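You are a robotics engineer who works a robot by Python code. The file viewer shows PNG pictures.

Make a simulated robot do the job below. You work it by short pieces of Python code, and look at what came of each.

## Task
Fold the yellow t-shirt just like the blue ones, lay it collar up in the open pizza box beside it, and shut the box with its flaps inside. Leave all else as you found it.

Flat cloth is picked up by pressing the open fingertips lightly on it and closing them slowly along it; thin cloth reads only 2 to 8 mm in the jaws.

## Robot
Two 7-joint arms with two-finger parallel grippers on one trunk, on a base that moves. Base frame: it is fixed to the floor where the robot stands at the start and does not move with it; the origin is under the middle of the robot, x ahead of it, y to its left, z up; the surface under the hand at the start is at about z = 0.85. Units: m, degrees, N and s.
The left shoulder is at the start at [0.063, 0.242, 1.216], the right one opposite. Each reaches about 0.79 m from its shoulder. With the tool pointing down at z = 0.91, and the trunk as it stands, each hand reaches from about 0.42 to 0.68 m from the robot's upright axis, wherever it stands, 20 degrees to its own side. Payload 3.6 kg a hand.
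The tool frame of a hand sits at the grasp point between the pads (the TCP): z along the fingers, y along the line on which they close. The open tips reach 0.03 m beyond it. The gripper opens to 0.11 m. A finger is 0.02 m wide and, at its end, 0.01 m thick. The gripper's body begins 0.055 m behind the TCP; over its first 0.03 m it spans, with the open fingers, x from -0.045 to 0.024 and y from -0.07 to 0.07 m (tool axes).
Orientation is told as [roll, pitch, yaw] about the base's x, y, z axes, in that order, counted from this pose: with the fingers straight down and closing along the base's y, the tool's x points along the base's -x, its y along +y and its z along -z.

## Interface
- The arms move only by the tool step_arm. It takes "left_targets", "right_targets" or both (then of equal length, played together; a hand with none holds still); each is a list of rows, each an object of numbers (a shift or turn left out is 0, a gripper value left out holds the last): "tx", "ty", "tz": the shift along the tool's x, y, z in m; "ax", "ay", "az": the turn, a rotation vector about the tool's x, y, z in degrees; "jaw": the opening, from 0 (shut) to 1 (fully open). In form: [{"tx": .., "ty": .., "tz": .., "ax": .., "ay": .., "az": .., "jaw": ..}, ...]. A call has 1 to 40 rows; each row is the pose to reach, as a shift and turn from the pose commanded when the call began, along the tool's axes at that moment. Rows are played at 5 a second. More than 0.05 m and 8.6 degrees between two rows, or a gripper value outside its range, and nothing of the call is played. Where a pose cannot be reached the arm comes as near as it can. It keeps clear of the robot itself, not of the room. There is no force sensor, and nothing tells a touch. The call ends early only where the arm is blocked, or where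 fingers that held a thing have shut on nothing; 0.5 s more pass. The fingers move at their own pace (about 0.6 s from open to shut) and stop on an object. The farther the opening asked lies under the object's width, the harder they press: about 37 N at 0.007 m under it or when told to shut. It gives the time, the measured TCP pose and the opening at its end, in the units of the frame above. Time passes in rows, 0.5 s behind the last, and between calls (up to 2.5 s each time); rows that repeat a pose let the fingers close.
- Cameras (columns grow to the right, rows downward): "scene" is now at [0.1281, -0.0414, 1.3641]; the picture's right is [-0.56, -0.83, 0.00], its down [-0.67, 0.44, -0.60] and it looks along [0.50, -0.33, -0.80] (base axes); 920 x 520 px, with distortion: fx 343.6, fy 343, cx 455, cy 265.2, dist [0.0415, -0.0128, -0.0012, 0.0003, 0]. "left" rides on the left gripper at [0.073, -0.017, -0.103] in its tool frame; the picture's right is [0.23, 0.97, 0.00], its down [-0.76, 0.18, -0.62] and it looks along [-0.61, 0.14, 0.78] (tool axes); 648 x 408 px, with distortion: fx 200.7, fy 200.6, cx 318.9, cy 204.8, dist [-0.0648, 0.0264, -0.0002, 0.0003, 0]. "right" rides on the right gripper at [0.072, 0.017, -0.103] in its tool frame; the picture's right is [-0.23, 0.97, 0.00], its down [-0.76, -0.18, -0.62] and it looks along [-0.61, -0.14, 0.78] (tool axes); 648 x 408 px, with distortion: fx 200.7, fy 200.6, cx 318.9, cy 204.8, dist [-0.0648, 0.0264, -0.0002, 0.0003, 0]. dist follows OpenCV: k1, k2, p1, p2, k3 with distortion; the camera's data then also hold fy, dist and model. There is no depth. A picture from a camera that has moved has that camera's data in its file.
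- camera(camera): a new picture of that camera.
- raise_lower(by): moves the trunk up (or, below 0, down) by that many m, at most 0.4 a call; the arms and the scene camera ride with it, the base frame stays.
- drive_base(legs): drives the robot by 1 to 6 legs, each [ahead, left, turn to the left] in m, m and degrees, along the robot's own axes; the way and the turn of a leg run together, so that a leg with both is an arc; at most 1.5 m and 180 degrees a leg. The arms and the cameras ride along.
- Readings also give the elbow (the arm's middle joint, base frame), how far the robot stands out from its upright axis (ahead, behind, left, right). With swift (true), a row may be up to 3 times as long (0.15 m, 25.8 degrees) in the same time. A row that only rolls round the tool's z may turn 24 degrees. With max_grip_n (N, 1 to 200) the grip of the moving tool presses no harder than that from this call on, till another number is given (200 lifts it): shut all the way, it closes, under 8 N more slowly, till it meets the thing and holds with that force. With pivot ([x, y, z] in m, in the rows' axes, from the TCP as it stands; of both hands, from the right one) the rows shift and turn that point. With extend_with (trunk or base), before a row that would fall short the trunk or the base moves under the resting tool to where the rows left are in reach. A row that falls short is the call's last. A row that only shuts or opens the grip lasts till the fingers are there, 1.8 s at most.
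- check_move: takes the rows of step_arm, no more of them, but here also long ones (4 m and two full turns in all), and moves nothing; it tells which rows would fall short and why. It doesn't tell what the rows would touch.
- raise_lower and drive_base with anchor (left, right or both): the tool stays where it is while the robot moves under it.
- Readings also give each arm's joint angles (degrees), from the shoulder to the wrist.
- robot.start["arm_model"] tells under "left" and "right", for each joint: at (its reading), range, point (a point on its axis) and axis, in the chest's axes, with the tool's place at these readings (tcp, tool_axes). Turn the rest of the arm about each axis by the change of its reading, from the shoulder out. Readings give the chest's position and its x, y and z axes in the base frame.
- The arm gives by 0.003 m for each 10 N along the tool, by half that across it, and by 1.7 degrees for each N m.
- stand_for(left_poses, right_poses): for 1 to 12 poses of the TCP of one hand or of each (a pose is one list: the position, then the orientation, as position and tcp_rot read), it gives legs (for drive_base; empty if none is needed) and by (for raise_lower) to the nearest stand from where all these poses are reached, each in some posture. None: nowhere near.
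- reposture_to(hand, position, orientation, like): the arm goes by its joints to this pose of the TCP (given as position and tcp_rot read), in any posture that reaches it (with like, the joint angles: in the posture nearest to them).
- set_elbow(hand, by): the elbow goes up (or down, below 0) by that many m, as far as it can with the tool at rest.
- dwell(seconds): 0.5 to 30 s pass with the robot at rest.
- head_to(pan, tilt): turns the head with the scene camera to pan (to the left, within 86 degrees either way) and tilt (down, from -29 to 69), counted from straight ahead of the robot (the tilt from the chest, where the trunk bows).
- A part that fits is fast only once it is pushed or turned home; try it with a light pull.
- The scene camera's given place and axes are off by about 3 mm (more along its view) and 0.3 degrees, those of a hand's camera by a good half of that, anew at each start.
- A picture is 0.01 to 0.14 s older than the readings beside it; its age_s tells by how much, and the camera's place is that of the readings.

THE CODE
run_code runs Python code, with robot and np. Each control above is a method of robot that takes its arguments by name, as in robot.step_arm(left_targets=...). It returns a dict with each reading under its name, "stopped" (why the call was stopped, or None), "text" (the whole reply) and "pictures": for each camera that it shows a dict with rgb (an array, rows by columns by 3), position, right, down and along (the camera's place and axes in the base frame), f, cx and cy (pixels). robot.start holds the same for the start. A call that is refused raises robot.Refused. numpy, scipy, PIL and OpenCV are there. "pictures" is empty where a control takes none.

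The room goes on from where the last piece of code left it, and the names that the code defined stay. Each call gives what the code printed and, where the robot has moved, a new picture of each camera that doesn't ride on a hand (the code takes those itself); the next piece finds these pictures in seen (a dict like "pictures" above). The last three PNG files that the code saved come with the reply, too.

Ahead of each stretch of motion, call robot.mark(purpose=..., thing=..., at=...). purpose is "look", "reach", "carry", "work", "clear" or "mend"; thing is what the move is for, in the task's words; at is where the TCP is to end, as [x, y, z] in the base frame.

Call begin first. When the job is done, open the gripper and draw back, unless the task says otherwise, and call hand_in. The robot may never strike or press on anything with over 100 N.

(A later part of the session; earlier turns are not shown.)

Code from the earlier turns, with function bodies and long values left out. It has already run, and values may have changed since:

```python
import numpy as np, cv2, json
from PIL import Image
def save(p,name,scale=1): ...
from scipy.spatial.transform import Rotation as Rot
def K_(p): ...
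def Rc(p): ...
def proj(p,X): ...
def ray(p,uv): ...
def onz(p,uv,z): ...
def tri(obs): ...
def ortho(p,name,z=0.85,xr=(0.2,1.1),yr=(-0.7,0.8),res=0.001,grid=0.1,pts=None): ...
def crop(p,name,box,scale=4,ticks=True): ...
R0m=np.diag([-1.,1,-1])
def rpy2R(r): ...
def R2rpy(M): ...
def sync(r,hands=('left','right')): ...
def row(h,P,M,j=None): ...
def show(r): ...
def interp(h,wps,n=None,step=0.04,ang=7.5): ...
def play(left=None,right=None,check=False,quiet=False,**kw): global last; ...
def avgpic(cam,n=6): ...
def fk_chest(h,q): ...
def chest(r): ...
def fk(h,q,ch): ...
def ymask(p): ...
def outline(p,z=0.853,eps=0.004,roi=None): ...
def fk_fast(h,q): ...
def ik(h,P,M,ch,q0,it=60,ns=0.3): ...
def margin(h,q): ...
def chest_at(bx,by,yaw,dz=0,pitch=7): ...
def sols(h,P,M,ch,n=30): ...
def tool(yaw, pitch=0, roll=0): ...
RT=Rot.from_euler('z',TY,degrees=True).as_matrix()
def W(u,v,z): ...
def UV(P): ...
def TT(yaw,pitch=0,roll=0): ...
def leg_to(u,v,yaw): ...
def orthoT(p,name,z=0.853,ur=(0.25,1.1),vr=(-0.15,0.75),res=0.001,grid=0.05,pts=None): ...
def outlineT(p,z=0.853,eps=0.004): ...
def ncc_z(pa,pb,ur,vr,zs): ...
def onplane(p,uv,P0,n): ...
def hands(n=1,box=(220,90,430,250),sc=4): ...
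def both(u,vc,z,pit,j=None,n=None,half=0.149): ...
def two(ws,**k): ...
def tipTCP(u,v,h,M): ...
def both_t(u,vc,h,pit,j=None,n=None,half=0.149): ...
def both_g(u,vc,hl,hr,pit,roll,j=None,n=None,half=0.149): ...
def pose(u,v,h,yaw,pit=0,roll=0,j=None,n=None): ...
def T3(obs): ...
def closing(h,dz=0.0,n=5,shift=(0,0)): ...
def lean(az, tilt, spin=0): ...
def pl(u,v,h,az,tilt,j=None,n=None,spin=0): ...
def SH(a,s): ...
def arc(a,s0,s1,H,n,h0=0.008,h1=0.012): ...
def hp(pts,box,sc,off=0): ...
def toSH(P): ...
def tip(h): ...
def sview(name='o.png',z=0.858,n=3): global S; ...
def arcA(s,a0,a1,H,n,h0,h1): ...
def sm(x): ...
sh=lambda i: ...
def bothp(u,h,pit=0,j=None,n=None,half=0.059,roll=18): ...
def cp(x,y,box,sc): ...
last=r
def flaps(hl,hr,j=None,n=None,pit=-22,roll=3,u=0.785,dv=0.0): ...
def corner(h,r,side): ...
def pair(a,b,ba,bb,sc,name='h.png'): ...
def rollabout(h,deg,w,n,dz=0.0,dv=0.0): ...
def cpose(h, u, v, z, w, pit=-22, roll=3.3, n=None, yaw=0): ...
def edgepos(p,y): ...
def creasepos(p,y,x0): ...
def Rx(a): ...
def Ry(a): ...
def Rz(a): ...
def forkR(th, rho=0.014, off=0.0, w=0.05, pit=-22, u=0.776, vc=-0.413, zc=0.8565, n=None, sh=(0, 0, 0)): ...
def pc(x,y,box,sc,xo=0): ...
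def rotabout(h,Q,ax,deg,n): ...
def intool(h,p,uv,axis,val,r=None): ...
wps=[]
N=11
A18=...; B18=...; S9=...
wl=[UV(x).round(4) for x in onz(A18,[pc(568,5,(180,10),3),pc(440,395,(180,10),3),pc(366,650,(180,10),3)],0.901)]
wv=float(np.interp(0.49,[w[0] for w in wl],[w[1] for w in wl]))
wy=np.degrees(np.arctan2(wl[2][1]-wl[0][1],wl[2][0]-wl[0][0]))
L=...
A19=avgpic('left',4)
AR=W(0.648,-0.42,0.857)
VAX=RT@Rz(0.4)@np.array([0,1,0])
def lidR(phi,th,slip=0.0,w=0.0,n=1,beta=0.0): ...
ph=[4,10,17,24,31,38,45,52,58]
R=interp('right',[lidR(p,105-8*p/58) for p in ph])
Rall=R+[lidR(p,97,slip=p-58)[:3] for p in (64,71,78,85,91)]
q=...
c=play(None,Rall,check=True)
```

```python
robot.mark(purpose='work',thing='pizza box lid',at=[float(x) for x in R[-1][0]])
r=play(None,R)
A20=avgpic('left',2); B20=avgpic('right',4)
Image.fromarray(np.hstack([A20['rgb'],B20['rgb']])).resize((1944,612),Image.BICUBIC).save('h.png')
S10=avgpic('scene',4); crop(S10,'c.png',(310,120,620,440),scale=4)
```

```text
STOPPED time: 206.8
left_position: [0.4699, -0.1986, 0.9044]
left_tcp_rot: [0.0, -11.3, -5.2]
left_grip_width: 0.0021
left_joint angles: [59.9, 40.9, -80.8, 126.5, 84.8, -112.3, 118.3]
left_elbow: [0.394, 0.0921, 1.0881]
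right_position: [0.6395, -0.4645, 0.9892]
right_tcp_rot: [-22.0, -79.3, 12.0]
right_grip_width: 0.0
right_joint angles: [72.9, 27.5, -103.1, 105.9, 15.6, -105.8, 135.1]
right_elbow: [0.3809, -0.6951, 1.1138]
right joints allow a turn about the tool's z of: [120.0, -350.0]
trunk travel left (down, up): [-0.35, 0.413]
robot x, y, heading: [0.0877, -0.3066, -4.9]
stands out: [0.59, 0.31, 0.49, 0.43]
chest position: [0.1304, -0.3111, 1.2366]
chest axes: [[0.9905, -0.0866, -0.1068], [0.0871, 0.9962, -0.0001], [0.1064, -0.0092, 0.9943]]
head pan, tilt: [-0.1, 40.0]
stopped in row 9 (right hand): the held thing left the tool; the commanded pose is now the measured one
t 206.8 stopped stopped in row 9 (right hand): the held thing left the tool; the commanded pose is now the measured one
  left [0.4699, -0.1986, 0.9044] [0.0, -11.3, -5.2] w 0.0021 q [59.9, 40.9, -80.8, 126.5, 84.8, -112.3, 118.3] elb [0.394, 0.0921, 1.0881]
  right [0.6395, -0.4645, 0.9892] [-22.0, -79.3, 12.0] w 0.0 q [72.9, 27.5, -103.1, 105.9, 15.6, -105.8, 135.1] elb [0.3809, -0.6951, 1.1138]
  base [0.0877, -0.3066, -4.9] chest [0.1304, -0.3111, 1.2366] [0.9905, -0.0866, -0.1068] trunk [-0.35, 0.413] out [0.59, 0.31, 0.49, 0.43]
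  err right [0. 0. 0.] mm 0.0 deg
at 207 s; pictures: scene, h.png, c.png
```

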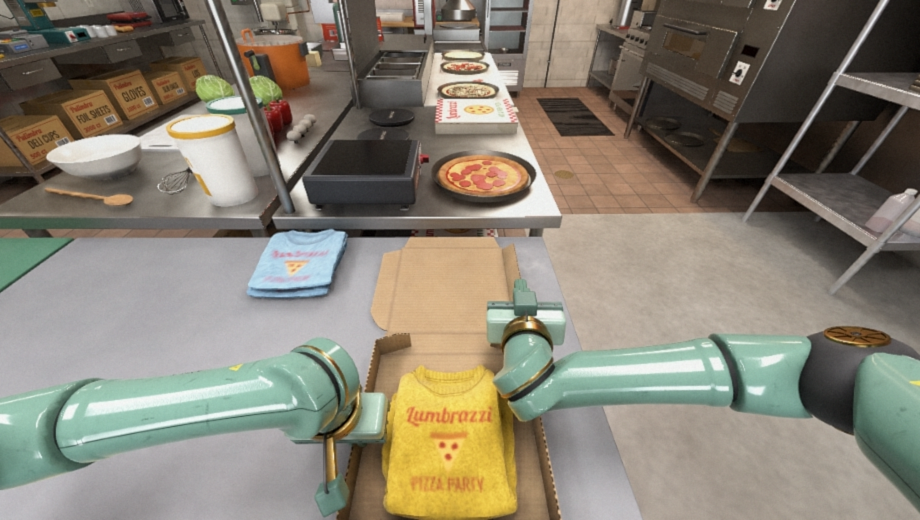

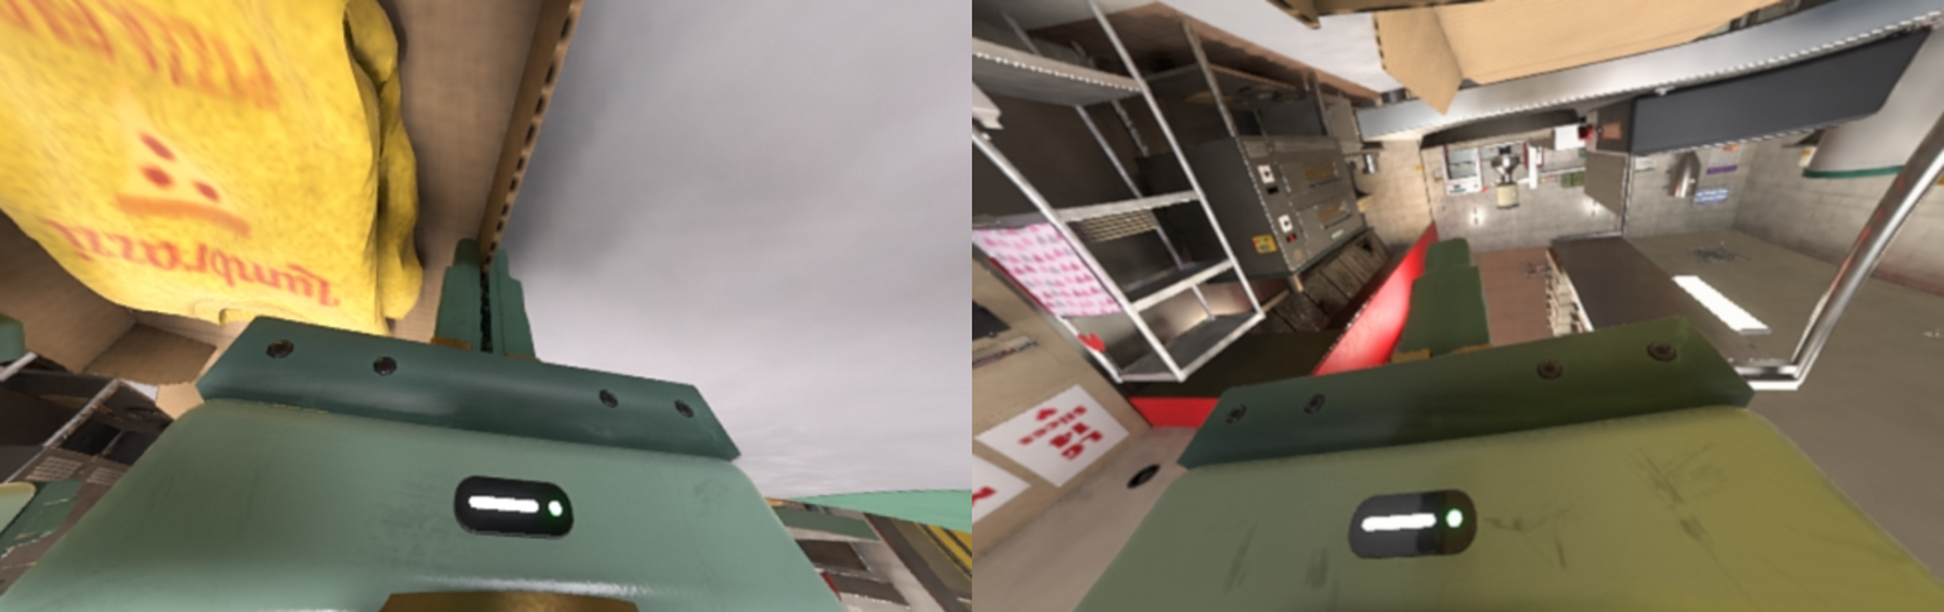

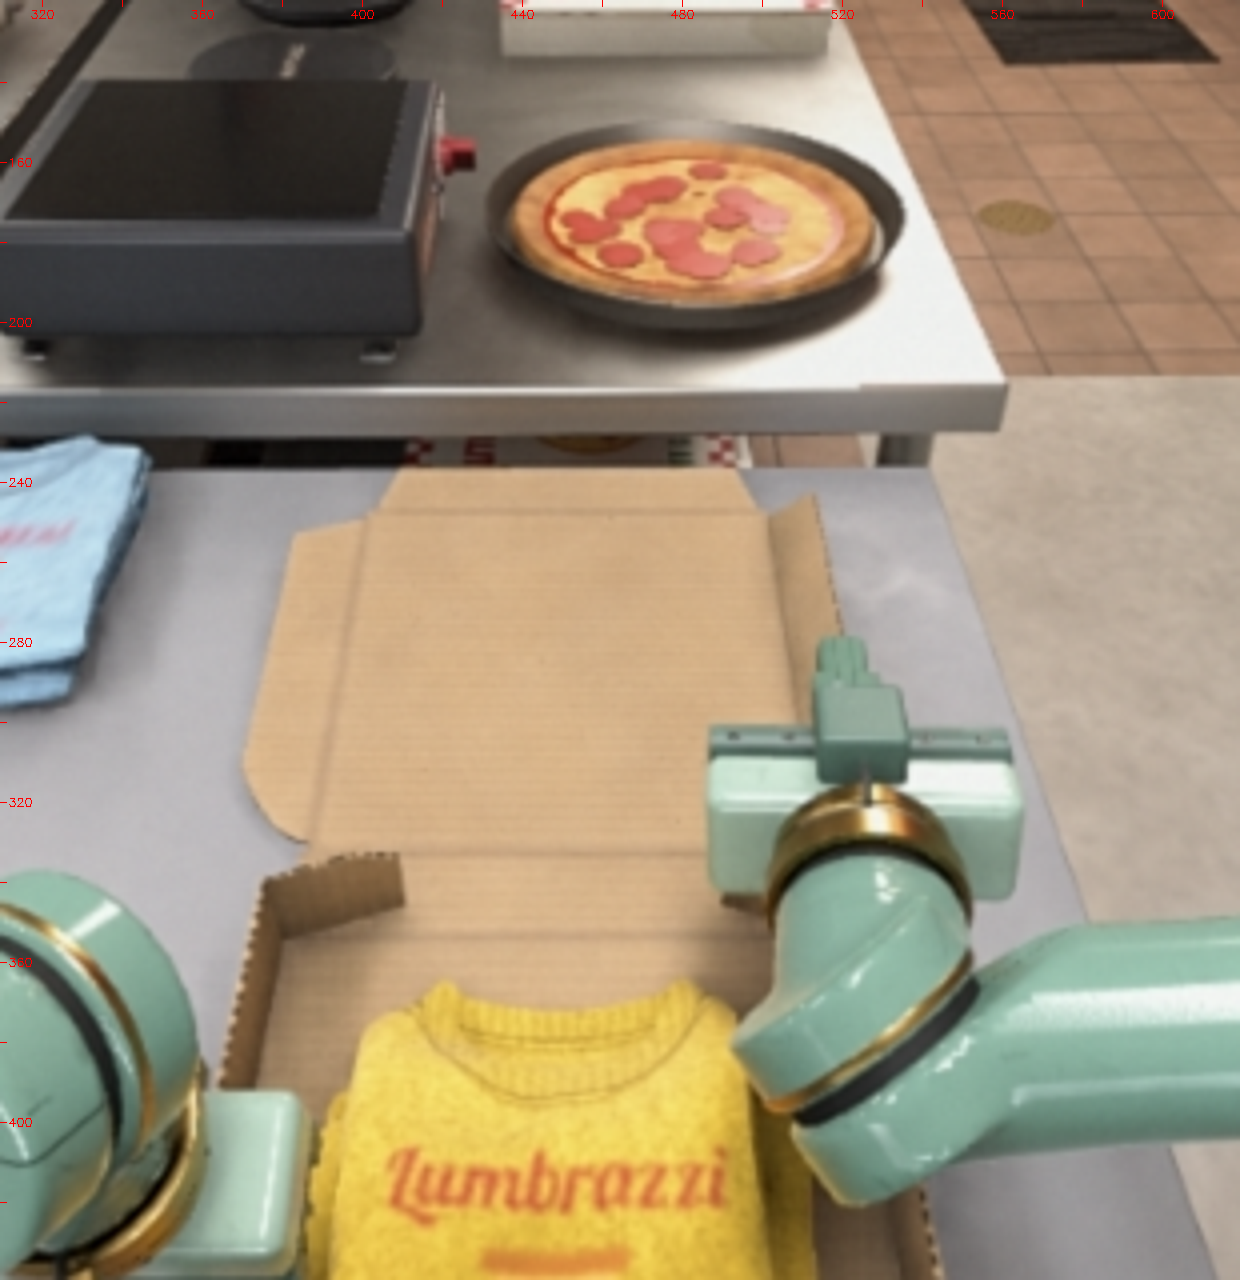

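```python
B20=avgpic('right',8); S10=avgpic('scene',8)
crop(B20,'b.png',(180,0,520,110),scale=5)
crop(S10,'c.png',(360,225,540,365),scale=8)
```

```text
at 207 s; pictures: b.png, c.png
```

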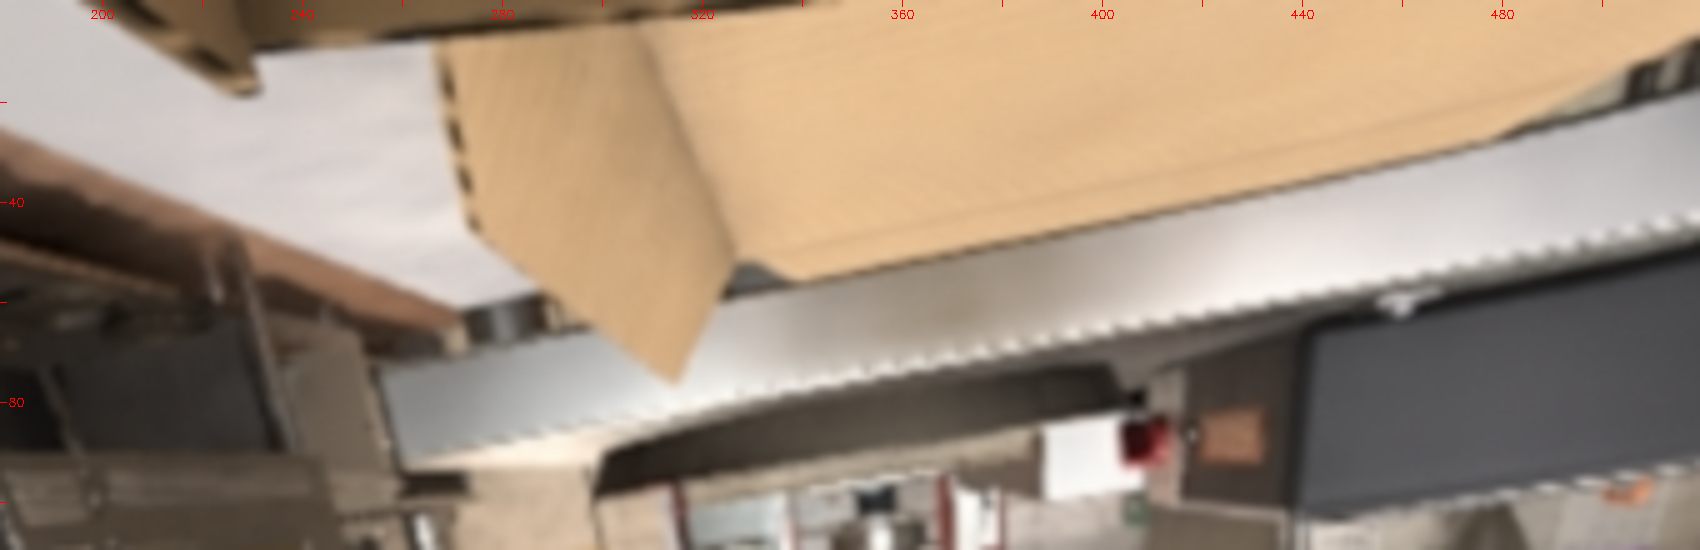

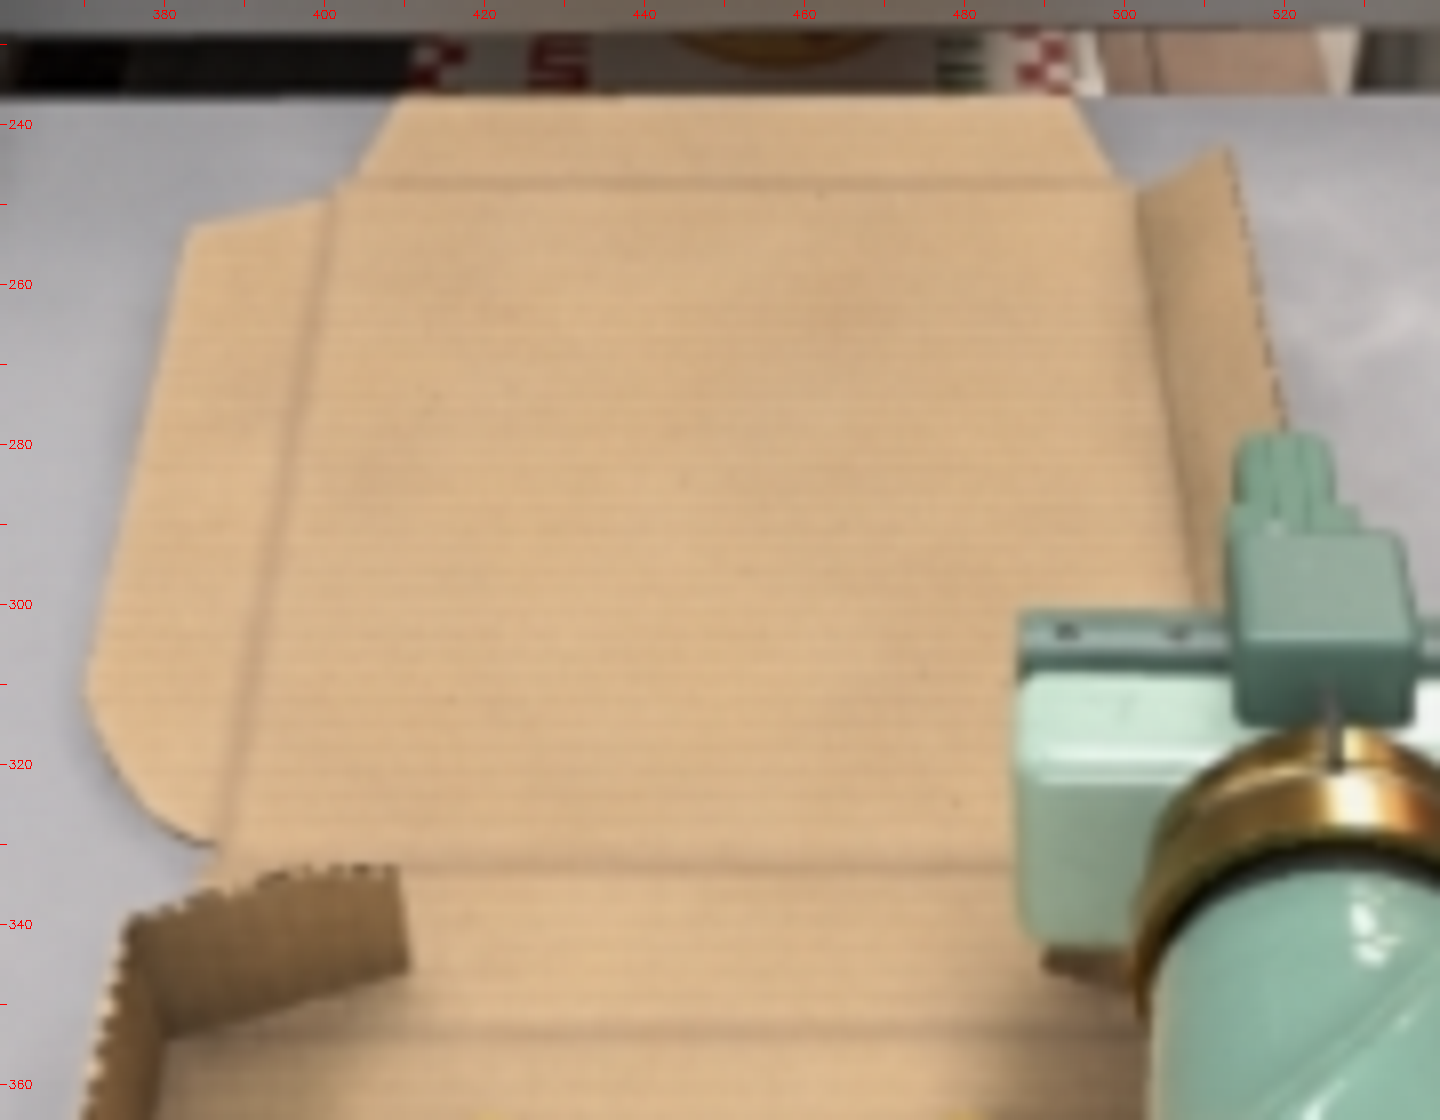

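```python
bs=(360,225); bb=(180,0)
F,e=T3([(S10,pc(1227,146,bs,8)),(B20,pc(676,387,bb,5))]); print('flap front corner',F,e)
C,e=T3([(S10,pc(1138,192,bs,8)),(B20,pc(737,262,bb,5))]); print('lid corner',C,e)
E,e=T3([(S10,pc(1072,97,bs,8)),(B20,pc(800,283,bb,5))]); print('front flap corner',E,e)
print('flap angle',np.degrees(np.arctan2(F[2]-C[2],-(F[1]-C[1]))),np.hypot(F[2]-C[2],F[1]-C[1]))
for nm,y in (('A',1031),('B',866),('C',184),('E',97)):
    print(nm,[UV(onz(S10,[pc(700,y,bs,8)],z)[0]).round(4).tolist() for z in (0.853,0.863,0.873)])
```

```text
flap front corner [ 0.937  -0.4449  0.903 ] [array([-1.7,  0.1]), array([-2.5,  0.8])]
lid corner [ 0.9566 -0.4225  0.8702] [array([-1.8,  0.2]), array([-2.7,  1.2])]
front flap corner [ 1.0042 -0.4049  0.873 ] [array([-2.1,  0.4]), array([-2.9,  1.4])]
flap angle 55.669782804496684 0.03971901307938057
A [[0.6527, -0.2899, 0.853], [0.6456, -0.2901, 0.863], [0.6384, -0.2903, 0.873]]
B [[0.7019, -0.2895, 0.853], [0.6939, -0.2897, 0.863], [0.6858, -0.2899, 0.873]]
C [[0.986, -0.2873, 0.853], [0.9728, -0.2876, 0.863], [0.9595, -0.2878, 0.873]]
E [[1.0356, -0.287, 0.853], [1.0215, -0.2872, 0.863], [1.0073, -0.2875, 0.873]]
at 207 s; pictures: none, as the robot has not moved
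```

```python
def spat(u,v,z,sg,pit=-32,w=0.10,n=None):
    M=RT@Rz(0.5)@Rx(90-sg)@Ry(pit)@R0m; a=(W(u,v,z)-M@np.array([0.01,-w/2,0.03]),M,w/0.11)
    return a+(n,) if n else a
R=interp('right',[spat(0.765,-0.475,0.95,72,-52,0.06),spat(0.825,-0.465,0.882,55,-33,0.09),spat(0.83,-0.428,0.8615,52,-32,0.10,3)])
q=last['right_joint angles']
for P,M,j in R[::2]+[R[-1]]:
    q,e,ea,pts=ik('right',P,M,chest(last),q,ns=0.05)
    print(UV(P).round(3),q.round(0),round(e,4),'elbow',UV(pts[3]).round(2),'cam',UV(P+M@[0.072,0.017,-0.103]).round(3),'low tip',UV(P+M@[0.01,-j*0.055,0.03]).round(3))
c=play(None,R,check=True)
if 'every' in c['text']:
    robot.mark(purpose='mend',thing='pizza box lid',at=[float(x) for x in R[-1][0]])
    r=play(None,R,max_grip_n=200)
    print(corner('right',r,-1))
    B21=avgpic('right',6); crop(B21,'b.png',(150,10,450,270),4)
    S11=avgpic('scene',4); crop(S11,'c.png',(420,210,620,360),scale=6)
```

```text
[ 0.689 -0.421  0.988] [ 63.  31. -86. 106.  11. -92. 119.] 0.0 elbow [ 0.41 -0.68  1.08] cam [ 0.571 -0.398  0.947] low tip [ 0.714 -0.429  0.97 ]
[ 0.718 -0.438  0.986] [ 62.  35. -76. 103.  22. -75. 107.] 0.0 elbow [ 0.4  -0.7   1.09] cam [ 0.594 -0.417  0.971] low tip [ 0.74  -0.453  0.961]
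[ 0.747 -0.455  0.984] [ 65.  37. -72.  94.  41. -60.  92.] 0.0 elbow [ 0.4  -0.71  1.11] cam [ 0.622 -0.442  0.996] low tip [ 0.765 -0.475  0.95 ]
[ 0.782 -0.45   0.959] [ 69.  32. -73.  77.  62. -46.  72.] 0.0 elbow [ 0.42 -0.69  1.11] cam [ 0.659 -0.45   0.99 ] low tip [ 0.796 -0.471  0.916]
[ 0.817 -0.446  0.933] [ 70.  21. -67.  50.  95. -46.  36.] 0.0 elbow [ 0.44 -0.63  1.11] cam [ 0.701 -0.46   0.981] low tip [ 0.825 -0.465  0.882]
[ 0.821 -0.42   0.922] [ 68.  16. -61.  43.  94. -47.  32.] 0.0 elbow [ 0.45 -0.6   1.1 ] cam [ 0.705 -0.437  0.971] low tip [ 0.828 -0.44   0.868]
[ 0.822 -0.408  0.917] [ 67.  12. -57.  40.  93. -48.  30.] 0.0 elbow [ 0.45 -0.59  1.1 ] cam [ 0.707 -0.425  0.966] low tip [ 0.83  -0.428  0.861]
every row is in reach
t 209.8 stopped None
  left [0.4701, -0.1987, 0.9043] [0.0, -11.3, -5.2] w 0.0021 q [59.9, 40.9, -80.8, 126.5, 84.7, -112.2, 118.2] elb [0.394, 0.0921, 1.0881]
  right [0.7875, -0.4713, 0.9163] [42.9, -24.6, -25.4] w 0.0999 q [78.9, 15.6, -96.1, 40.5, 127.2, -32.0, 22.2] elb [0.4161, -0.635, 1.141]
  base [0.0877, -0.3066, -4.9] chest [0.1305, -0.3113, 1.2367] [0.9905, -0.0867, -0.1068] trunk [-0.35, 0.413] out [0.73, 0.31, 0.49, 0.37]
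  err right [-0.4 -0.4 -0.2] mm 0.3 deg
[ 0.8296 -0.4282  0.8612]
at 210 s; pictures: scene, b.png, c.png
```

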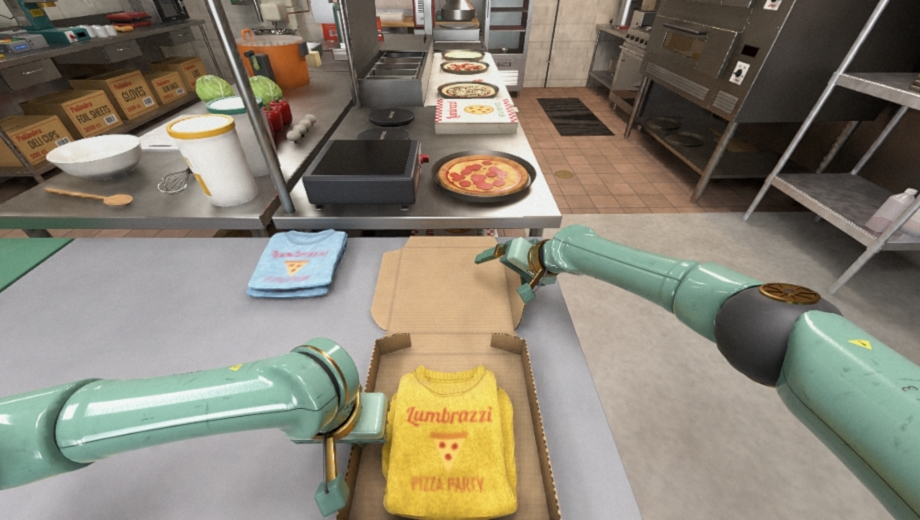

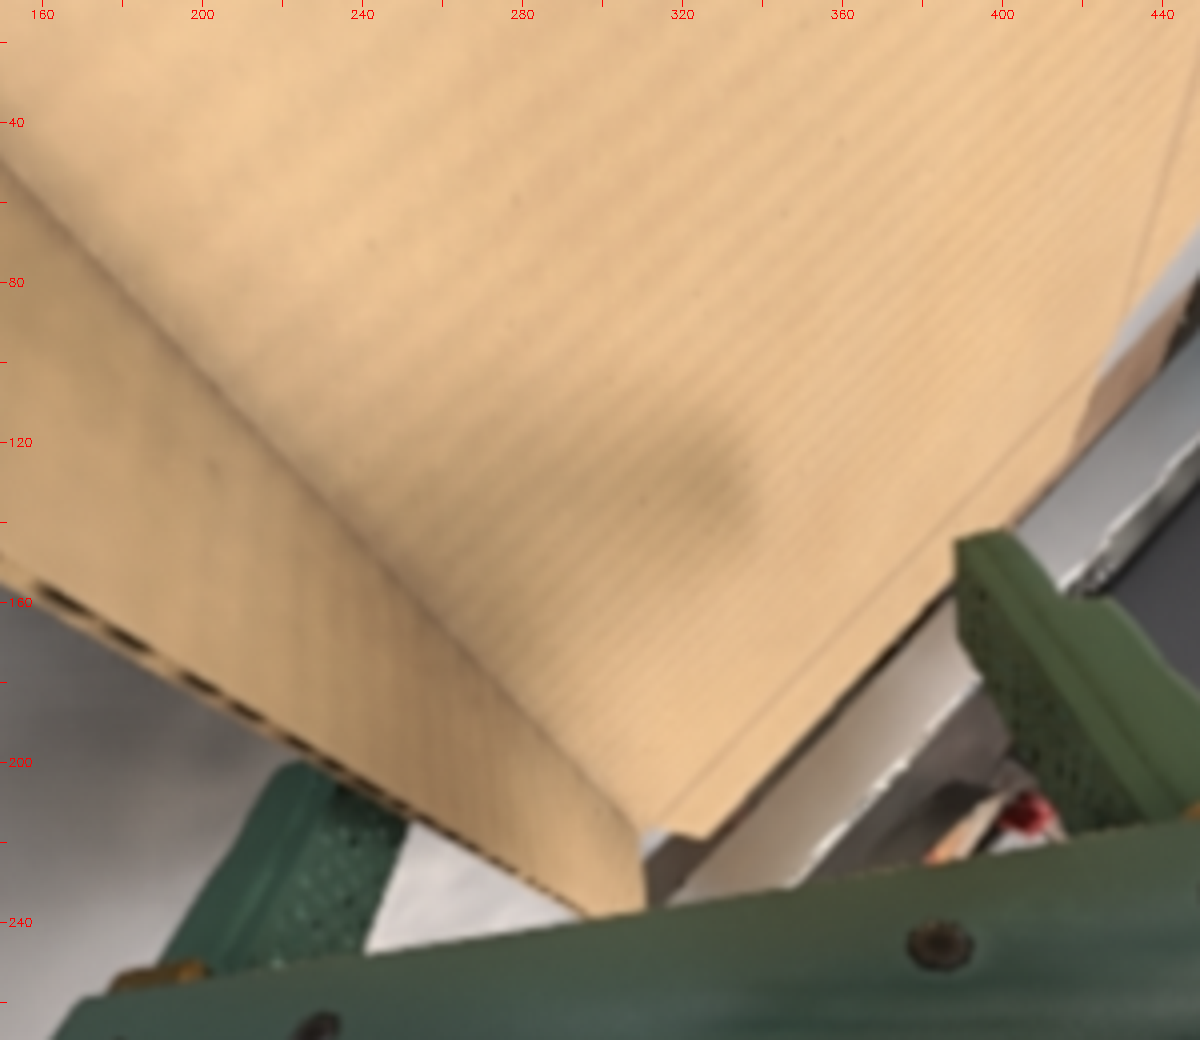

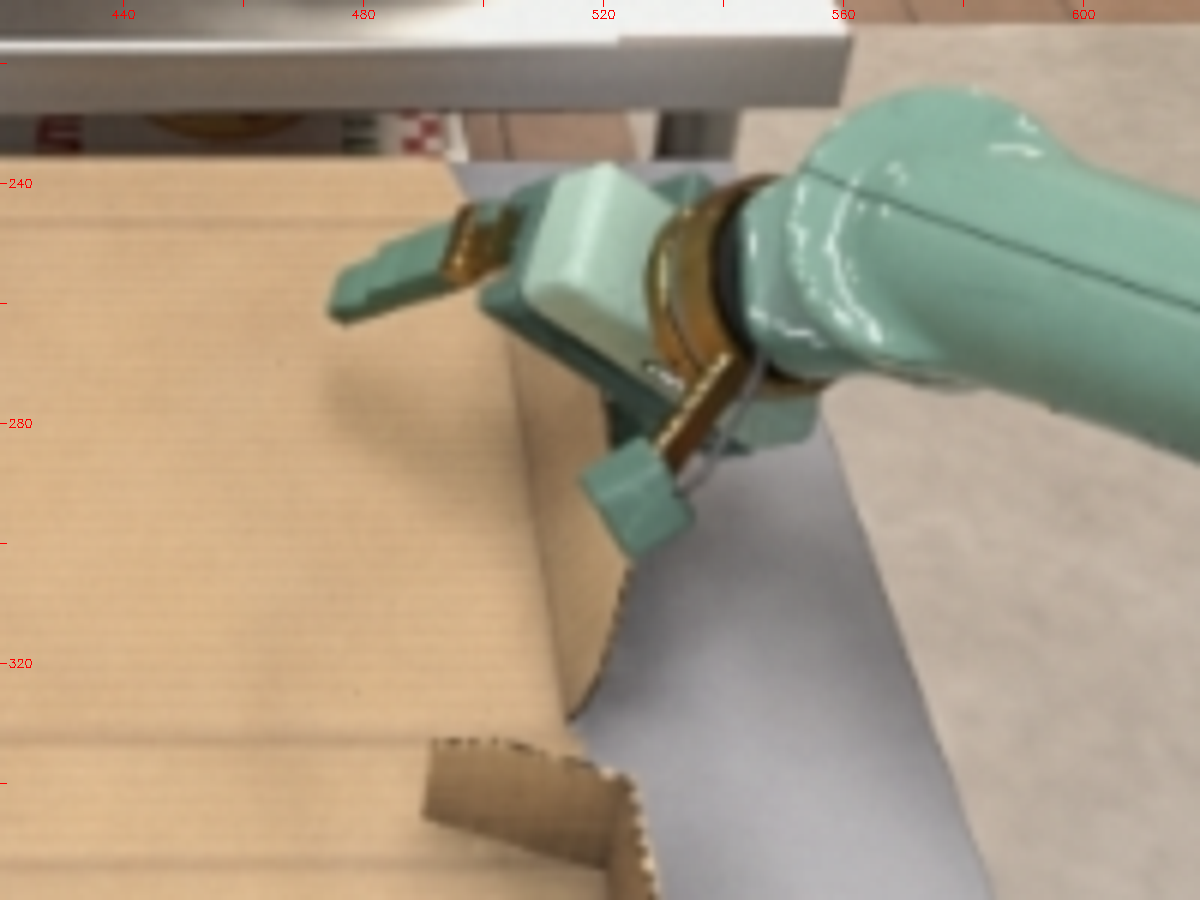

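```python
print('C',T3([(B21,pc(640,828,(150,10),4)),(B20,pc(737,262,(180,0),5))]), T3([(B21,pc(640,828,(150,10),4)),(S10,pc(1138,192,(360,225),8))]))
for z in (0.860,0.864,0.868):
    print(z,[UV(x).round(4).tolist() for x in onz(B21,[pc(0,165,(150,10),4),pc(300,472,(150,10),4),pc(500,684,(150,10),4),pc(640,828,(150,10),4)],z)])
for z in (0.893,0.897,0.901):
    print('edge',z,[UV(x).round(4).tolist() for x in onz(B21,[pc(40,580,(150,10),4),pc(330,757,(150,10),4),pc(590,912,(150,10),4)],z)])
print('scene notch',[UV(x).round(4).tolist() for x in onz(S11,[pc(570,720,(420,210),6)],0.855)])
```

```text
C (array([ 0.9604, -0.4178,  0.8689]), [array([-0.2,  0.1]), array([0.2, 0.1])]) (array([ 0.9448, -0.4216,  0.8773]), [array([-0.7,  3.2]), array([-1.4,  0.8])])
0.86 [[0.7418, -0.421, 0.86], [0.7854, -0.4199, 0.86], [0.8572, -0.4191, 0.86], [0.9845, -0.4167, 0.86]]
0.864 [[0.7404, -0.4212, 0.864], [0.7823, -0.4201, 0.864], [0.8514, -0.4193, 0.864], [0.9739, -0.4171, 0.864]]
0.868 [[0.7391, -0.4214, 0.868], [0.7793, -0.4203, 0.868], [0.8456, -0.4196, 0.868], [0.9633, -0.4174, 0.868]]
edge 0.893 [[0.7511, -0.4443, 0.893], [0.794, -0.4446, 0.893], [0.9143, -0.4449, 0.893]]
edge 0.897 [[0.7486, -0.4433, 0.897], [0.7891, -0.4436, 0.897], [0.9027, -0.4439, 0.897]]
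edge 0.901 [[0.7461, -0.4423, 0.901], [0.7842, -0.4425, 0.901], [0.8912, -0.4428, 0.901]]
scene notch [[0.7074, -0.4256, 0.855]]
at 210 s; pictures: none, as the robot has not moved
```

```python
R=interp('right',[spat(0.832,-0.426,0.8585,52,n=1),spat(0.832,-0.4215,0.8588,51,n=1),spat(0.832,-0.418,0.8593,46,n=1),spat(0.832,-0.414,0.8603,40,n=1),spat(0.832,-0.408,0.8614,34,n=1),spat(0.832,-0.400,0.8628,30,n=1)])
c=play(None,R,check=True)
if 'every' in c['text']:
    robot.mark(purpose='mend',thing='pizza box lid',at=[float(x) for x in R[-1][0]])
    r=play(None,R)
    print(corner('right',r,-1))
    B22=avgpic('right',6); crop(B22,'b.png',(150,10,450,270),4)
    S12=avgpic('scene',4); crop(S12,'c.png',(350,190,620,380),scale=5)
```

```text
every row is in reach
t 211.4 stopped None
  left [0.4697, -0.1987, 0.9042] [0.0, -11.2, -4.8] w 0.0021 q [59.8, 40.9, -80.8, 126.4, 84.8, -112.2, 118.6] elb [0.394, 0.0921, 1.0881]
  right [0.7912, -0.4692, 0.9233] [63.0, -15.8, -32.3] w 0.0999 q [69.4, 10.3, -67.9, 23.7, 146.5, -46.8, -2.0] elb [0.408, -0.6079, 1.1051]
  base [0.0877, -0.3066, -4.9] chest [0.13, -0.3115, 1.2368] [0.9905, -0.0867, -0.1063] trunk [-0.35, 0.413] out [0.74, 0.31, 0.49, 0.34]
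  err right [ 0.7 -4.1  1.8] mm 1.0 deg
[ 0.833  -0.405   0.8646]
at 211 s; pictures: scene, b.png, c.png
```

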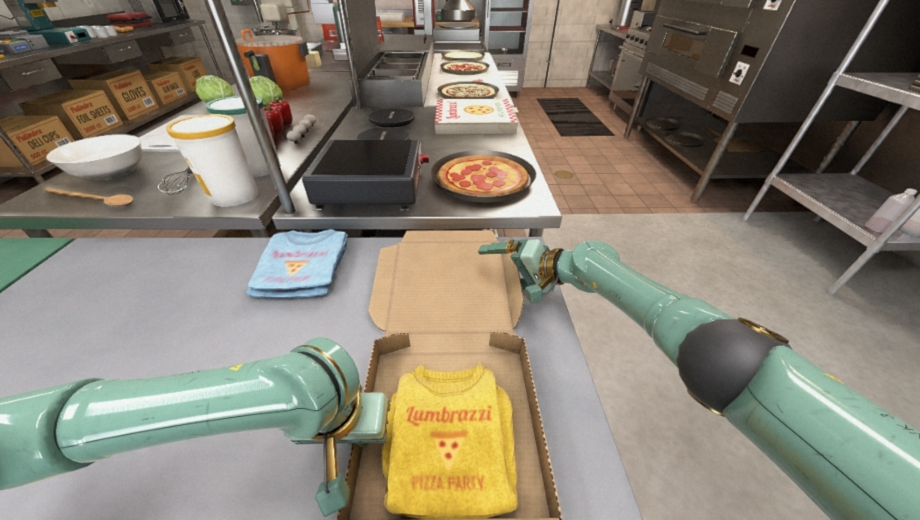

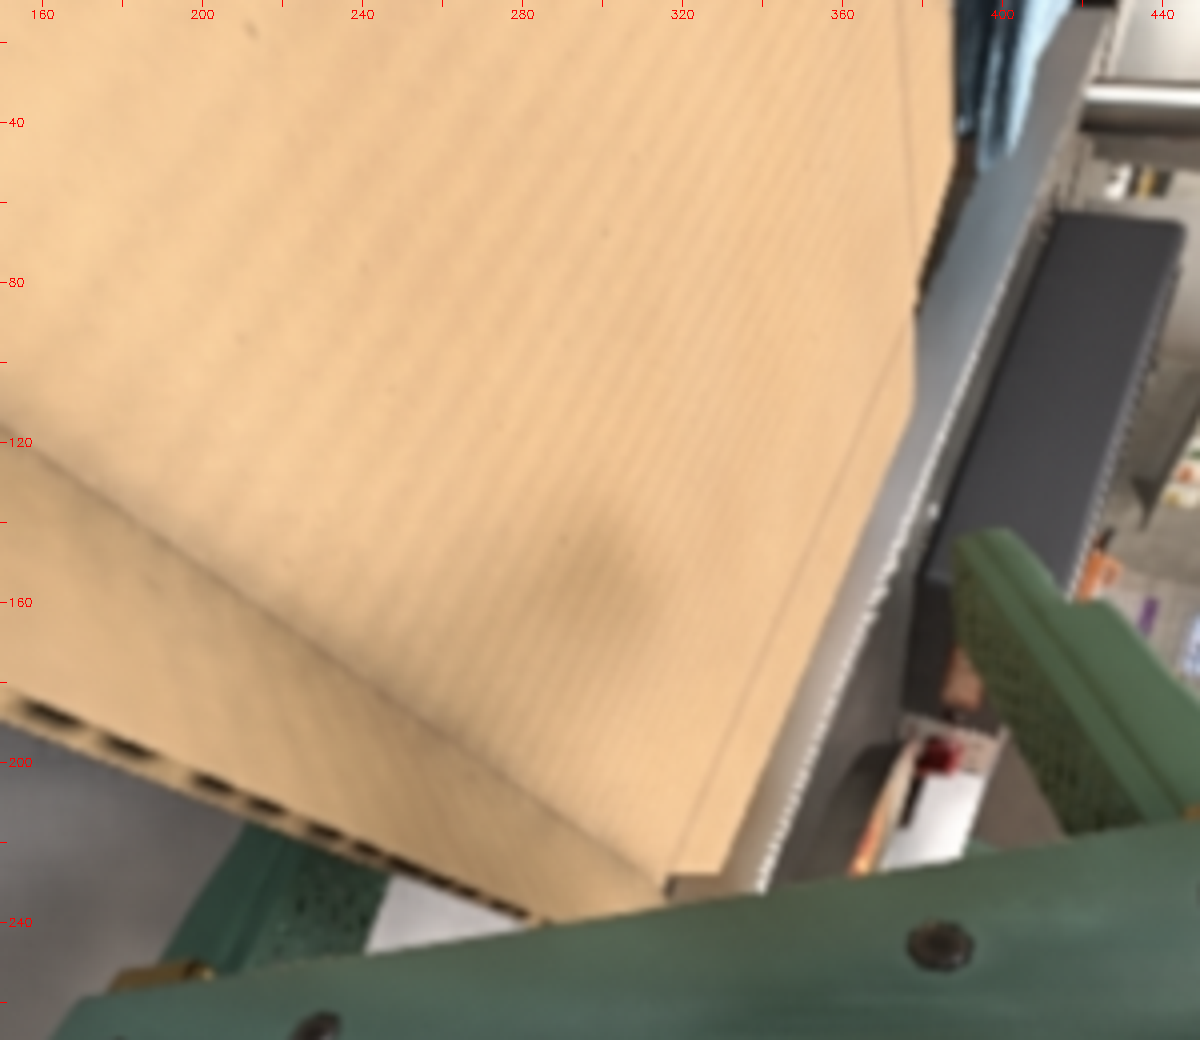

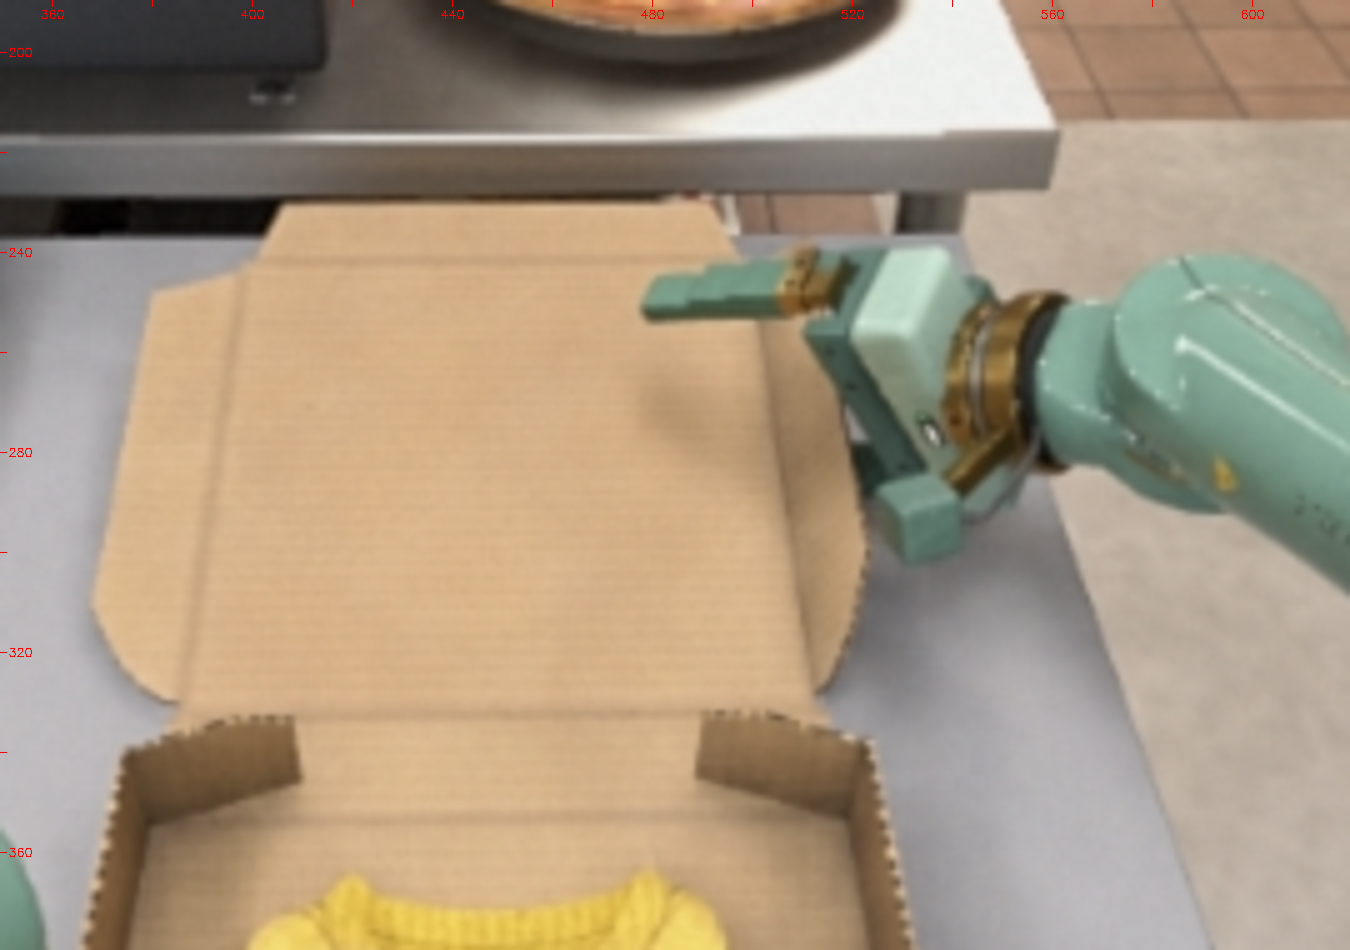

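```python
print('C',T3([(B22,pc(668,888,(150,10),4)),(S12,pc(758,268,(350,190),5))]))
for z in (0.868,0.872,0.876):
    print(z,[UV(x).round(4).tolist() for x in onz(B22,[pc(0,428,(150,10),4),pc(380,690,(150,10),4),pc(668,888,(150,10),4)],z)])
print('scene A',[UV(x).round(4).tolist() for x in onz(S12,[pc(150,826,(350,190),5),pc(848,817,(350,190),5)],0.853)])
GEO=dict(right=dict(uA=0.648,vc=-0.4185,z=0.8565,yaw=1.0),left=dict(uA=0.655,vc=-0.166,z=0.8515,yaw=-0.2))
def lidframe(h,al,be):
    g=GEO[h]; Bx=RT@Rz(g['yaw']); A=W(g['uA'],g['vc'],g['z'])
    Bp=A+Bx@Ry(-al)@np.array([0.05,0,0]); F=Bx@Ry(-(al+be))   # columns: along lid, left, inner normal
    return Bp,F
def rear(h,al,be,s,vin,dn,sg,pit,w,n=None,j=None):
    k=1 if h=='right' else -1
    Bp,F=lidframe(h,al,be); M=F@Rx(k*(90-sg))@Ry(pit)@R0m
    Q=Bp+F@np.array([s,k*vin,dn]); a=(Q-M@np.array([0.01,-k*w/2,0.03]),M,w/0.11 if j is None else j)
    return a+(n,) if n else a
def sp(al,be,vin,sg,pit,w,s=0.135,n=None): return rear('right',al,be,s,vin,-0.0015-vin*np.tan(np.radians(sg)),sg,pit,w,n)
R=interp('right',[sp(5.5,2.5,0.017,27,-32,0.10,n=1),sp(9,4.5,0.026,21,-31,0.10,n=1),sp(13,7,0.031,16,-29,0.10,n=1),sp(22,13,0.032,10,-25,0.09),sp(33,21,0.032,5,-21,0.075),sp(43,27,0.032,1,-18,0.06)])
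def clear(h,P,M,j):
    w=j*0.11; pts=[[x,y,z] for x in (-0.045,0.024) for y in (-0.07,0.07) for z in (-0.055,-0.085)]+[[x,y*(w/2+0.032),-0.05] for x in (-0.012,0.012) for y in (-1,1)]
    X=np.array([UV(P+M@p) for p in pts]); return X[np.argmin(X[:,2])].round(3)
q=last['right_joint angles']
for P,M,j in R:
    q,e,ea,pts=ik('right',P,M,chest(last),q,ns=0.05)
    print(UV(P+M@[0.01,-j*0.055,0.03]).round(3),q.round(0),round(e,4),'elb',UV(pts[3]).round(2),'wr',UV(pts[5]).round(2),'cam',UV(P+M@[0.072,0.017,-0.103]).round(3),'low',clear('right',P,M,j))
c=play(None,R,check=True)
```

```text
C (array([ 0.9349, -0.4182,  0.9023]), [array([0.4, 2.3]), array([-0.9,  0.6])])
0.868 [[0.7562, -0.4182, 0.868], [0.8247, -0.4147, 0.868], [1.0541, -0.4033, 0.868]]
0.872 [[0.7542, -0.4191, 0.872], [0.8198, -0.4157, 0.872], [1.0395, -0.4049, 0.872]]
0.876 [[0.7522, -0.42, 0.876], [0.815, -0.4168, 0.876], [1.025, -0.4064, 0.876]]
scene A [[0.6513, -0.1627, 0.853], [0.6526, -0.4268, 0.853]]
[ 0.833 -0.398  0.87 ] [ 59.   9. -36.  31. 124. -50.  -7.] 0.0 elb [ 0.43 -0.58  1.07] wr [ 0.71 -0.55  0.99] cam [ 0.698 -0.441  0.948] low [ 0.79  -0.473  0.866]
[ 0.831 -0.389  0.885] [ 56.   5. -16.  30. 117. -60. -13.] 0.0 elb [ 0.43 -0.56  1.06] wr [ 0.7  -0.55  0.97] cam [ 0.692 -0.444  0.946] low [ 0.792 -0.465  0.869]
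[ 0.827 -0.384  0.904] [ 55.   2.  -1.  29. 114. -70. -17.] 0.0 elb [ 0.43 -0.55  1.05] wr [ 0.7  -0.56  0.97] cam [ 0.686 -0.451  0.946] low [ 0.794 -0.46   0.879]
[ 0.821 -0.384  0.918] [ 54.   0.   7.  31. 112. -77. -19.] 0.0 elb [ 0.42 -0.55  1.05] wr [ 0.7  -0.57  0.97] cam [ 0.681 -0.457  0.946] low [ 0.793 -0.46   0.889]
[ 0.815 -0.384  0.932] [ 54.  -1.  13.  32. 111. -84. -21.] 0.0 elb [ 0.42 -0.55  1.05] wr [ 0.7  -0.57  0.96] cam [ 0.677 -0.463  0.946] low [ 0.763 -0.485  0.899]
[ 0.808 -0.384  0.947] [ 54.  -2.  19.  32. 111. -90. -23.] 0.0 elb [ 0.42 -0.54  1.05] wr [ 0.7  -0.58  0.96] cam [ 0.673 -0.468  0.946] low [ 0.764 -0.486  0.905]
[ 0.797 -0.384  0.961] [ 53.  -3.  22.  35. 113. -96. -24.] 0.0 elb [ 0.42 -0.54  1.04] wr [ 0.69 -0.58  0.96] cam [ 0.668 -0.474  0.944] low [ 0.763 -0.487  0.913]
[ 0.785 -0.384  0.976] [  53.   -3.   24.   37.  115. -103.  -26.] 0.0 elb [ 0.42 -0.54  1.04] wr [ 0.69 -0.59  0.96] cam [ 0.664 -0.479  0.942] low [ 0.762 -0.489  0.922]
[ 0.772 -0.384  0.99 ] [  52.   -3.   25.   38.  119. -109.  -27.] 0.0 elb [ 0.41 -0.54  1.04] wr [ 0.69 -0.59  0.97] cam [ 0.661 -0.483  0.942] low [ 0.761 -0.489  0.933]
[ 0.759 -0.384  1.   ] [  51.   -3.   24.   40.  123. -113.  -28.] 0.0 elb [ 0.41 -0.54  1.03] wr [ 0.69 -0.59  0.97] cam [ 0.658 -0.487  0.94 ] low [ 0.759 -0.49   0.94 ]
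[ 0.746 -0.385  1.008] [  50.   -3.   23.   42.  127. -117.  -29.] 0.0 elb [ 0.41 -0.54  1.03] wr [ 0.69 -0.6   0.97] cam [ 0.656 -0.49   0.939] low [ 0.756 -0.49   0.949]
[ 0.732 -0.385  1.017] [  49.   -2.   20.   44.  132. -121.  -31.] 0.0 elb [ 0.41 -0.54  1.03] wr [ 0.68 -0.6   0.97] cam [ 0.654 -0.493  0.939] low [ 0.753 -0.49   0.958]
every row is in reach
at 211 s; pictures: scene
```

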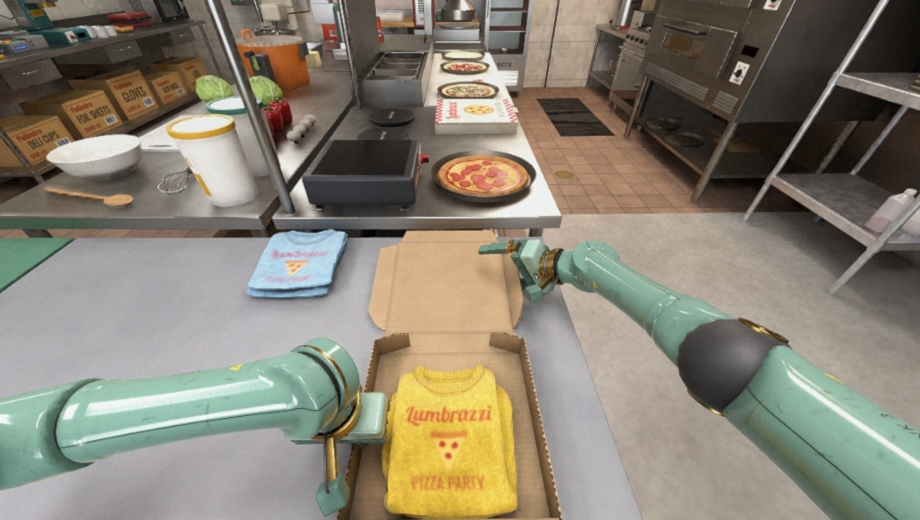

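```python
R=interp('right',[sp(5.5,2.5,0.016,27,-32,0.10,n=1),sp(9,4.5,0.021,21,-31,0.10,n=1),sp(13,7,0.024,16,-29,0.10,n=1),sp(22,13,0.025,10,-25,0.09),sp(33,21,0.026,5,-21,0.075),sp(43,27,0.026,1,-18,0.06)])
robot.mark(purpose='work',thing='pizza box lid',at=[float(x) for x in R[-1][0]])
r=play(None,R)
A23=avgpic('left',2); B23=avgpic('right',4)
Image.fromarray(np.hstack([A23['rgb'],B23['rgb']])).resize((1944,612),Image.BICUBIC).save('h.png')
S13=avgpic('scene',4); crop(S13,'c.png',(310,100,640,420),scale=4)
```

```text
t 214.2 stopped None
  left [0.4695, -0.1987, 0.905] [-0.2, -11.6, -5.5] w 0.0021 q [59.8, 41.1, -80.7, 126.9, 84.4, -112.0, 117.9] elb [0.3931, 0.0929, 1.0879]
  right [0.6685, -0.4769, 1.0277] [130.2, -63.7, -47.8] w 0.06 q [47.9, 5.8, 1.0, 44.2, 145.9, -110.0, -37.7] elb [0.3529, -0.6049, 1.0222]
  base [0.0877, -0.3066, -4.9] chest [0.1307, -0.3112, 1.2364] [0.9905, -0.0866, -0.1071] trunk [-0.35, 0.413] out [0.64, 0.31, 0.49, 0.36]
  err right [-0.2 -0.3  0.2] mm 0.2 deg
at 214 s; pictures: scene, h.png, c.png
```

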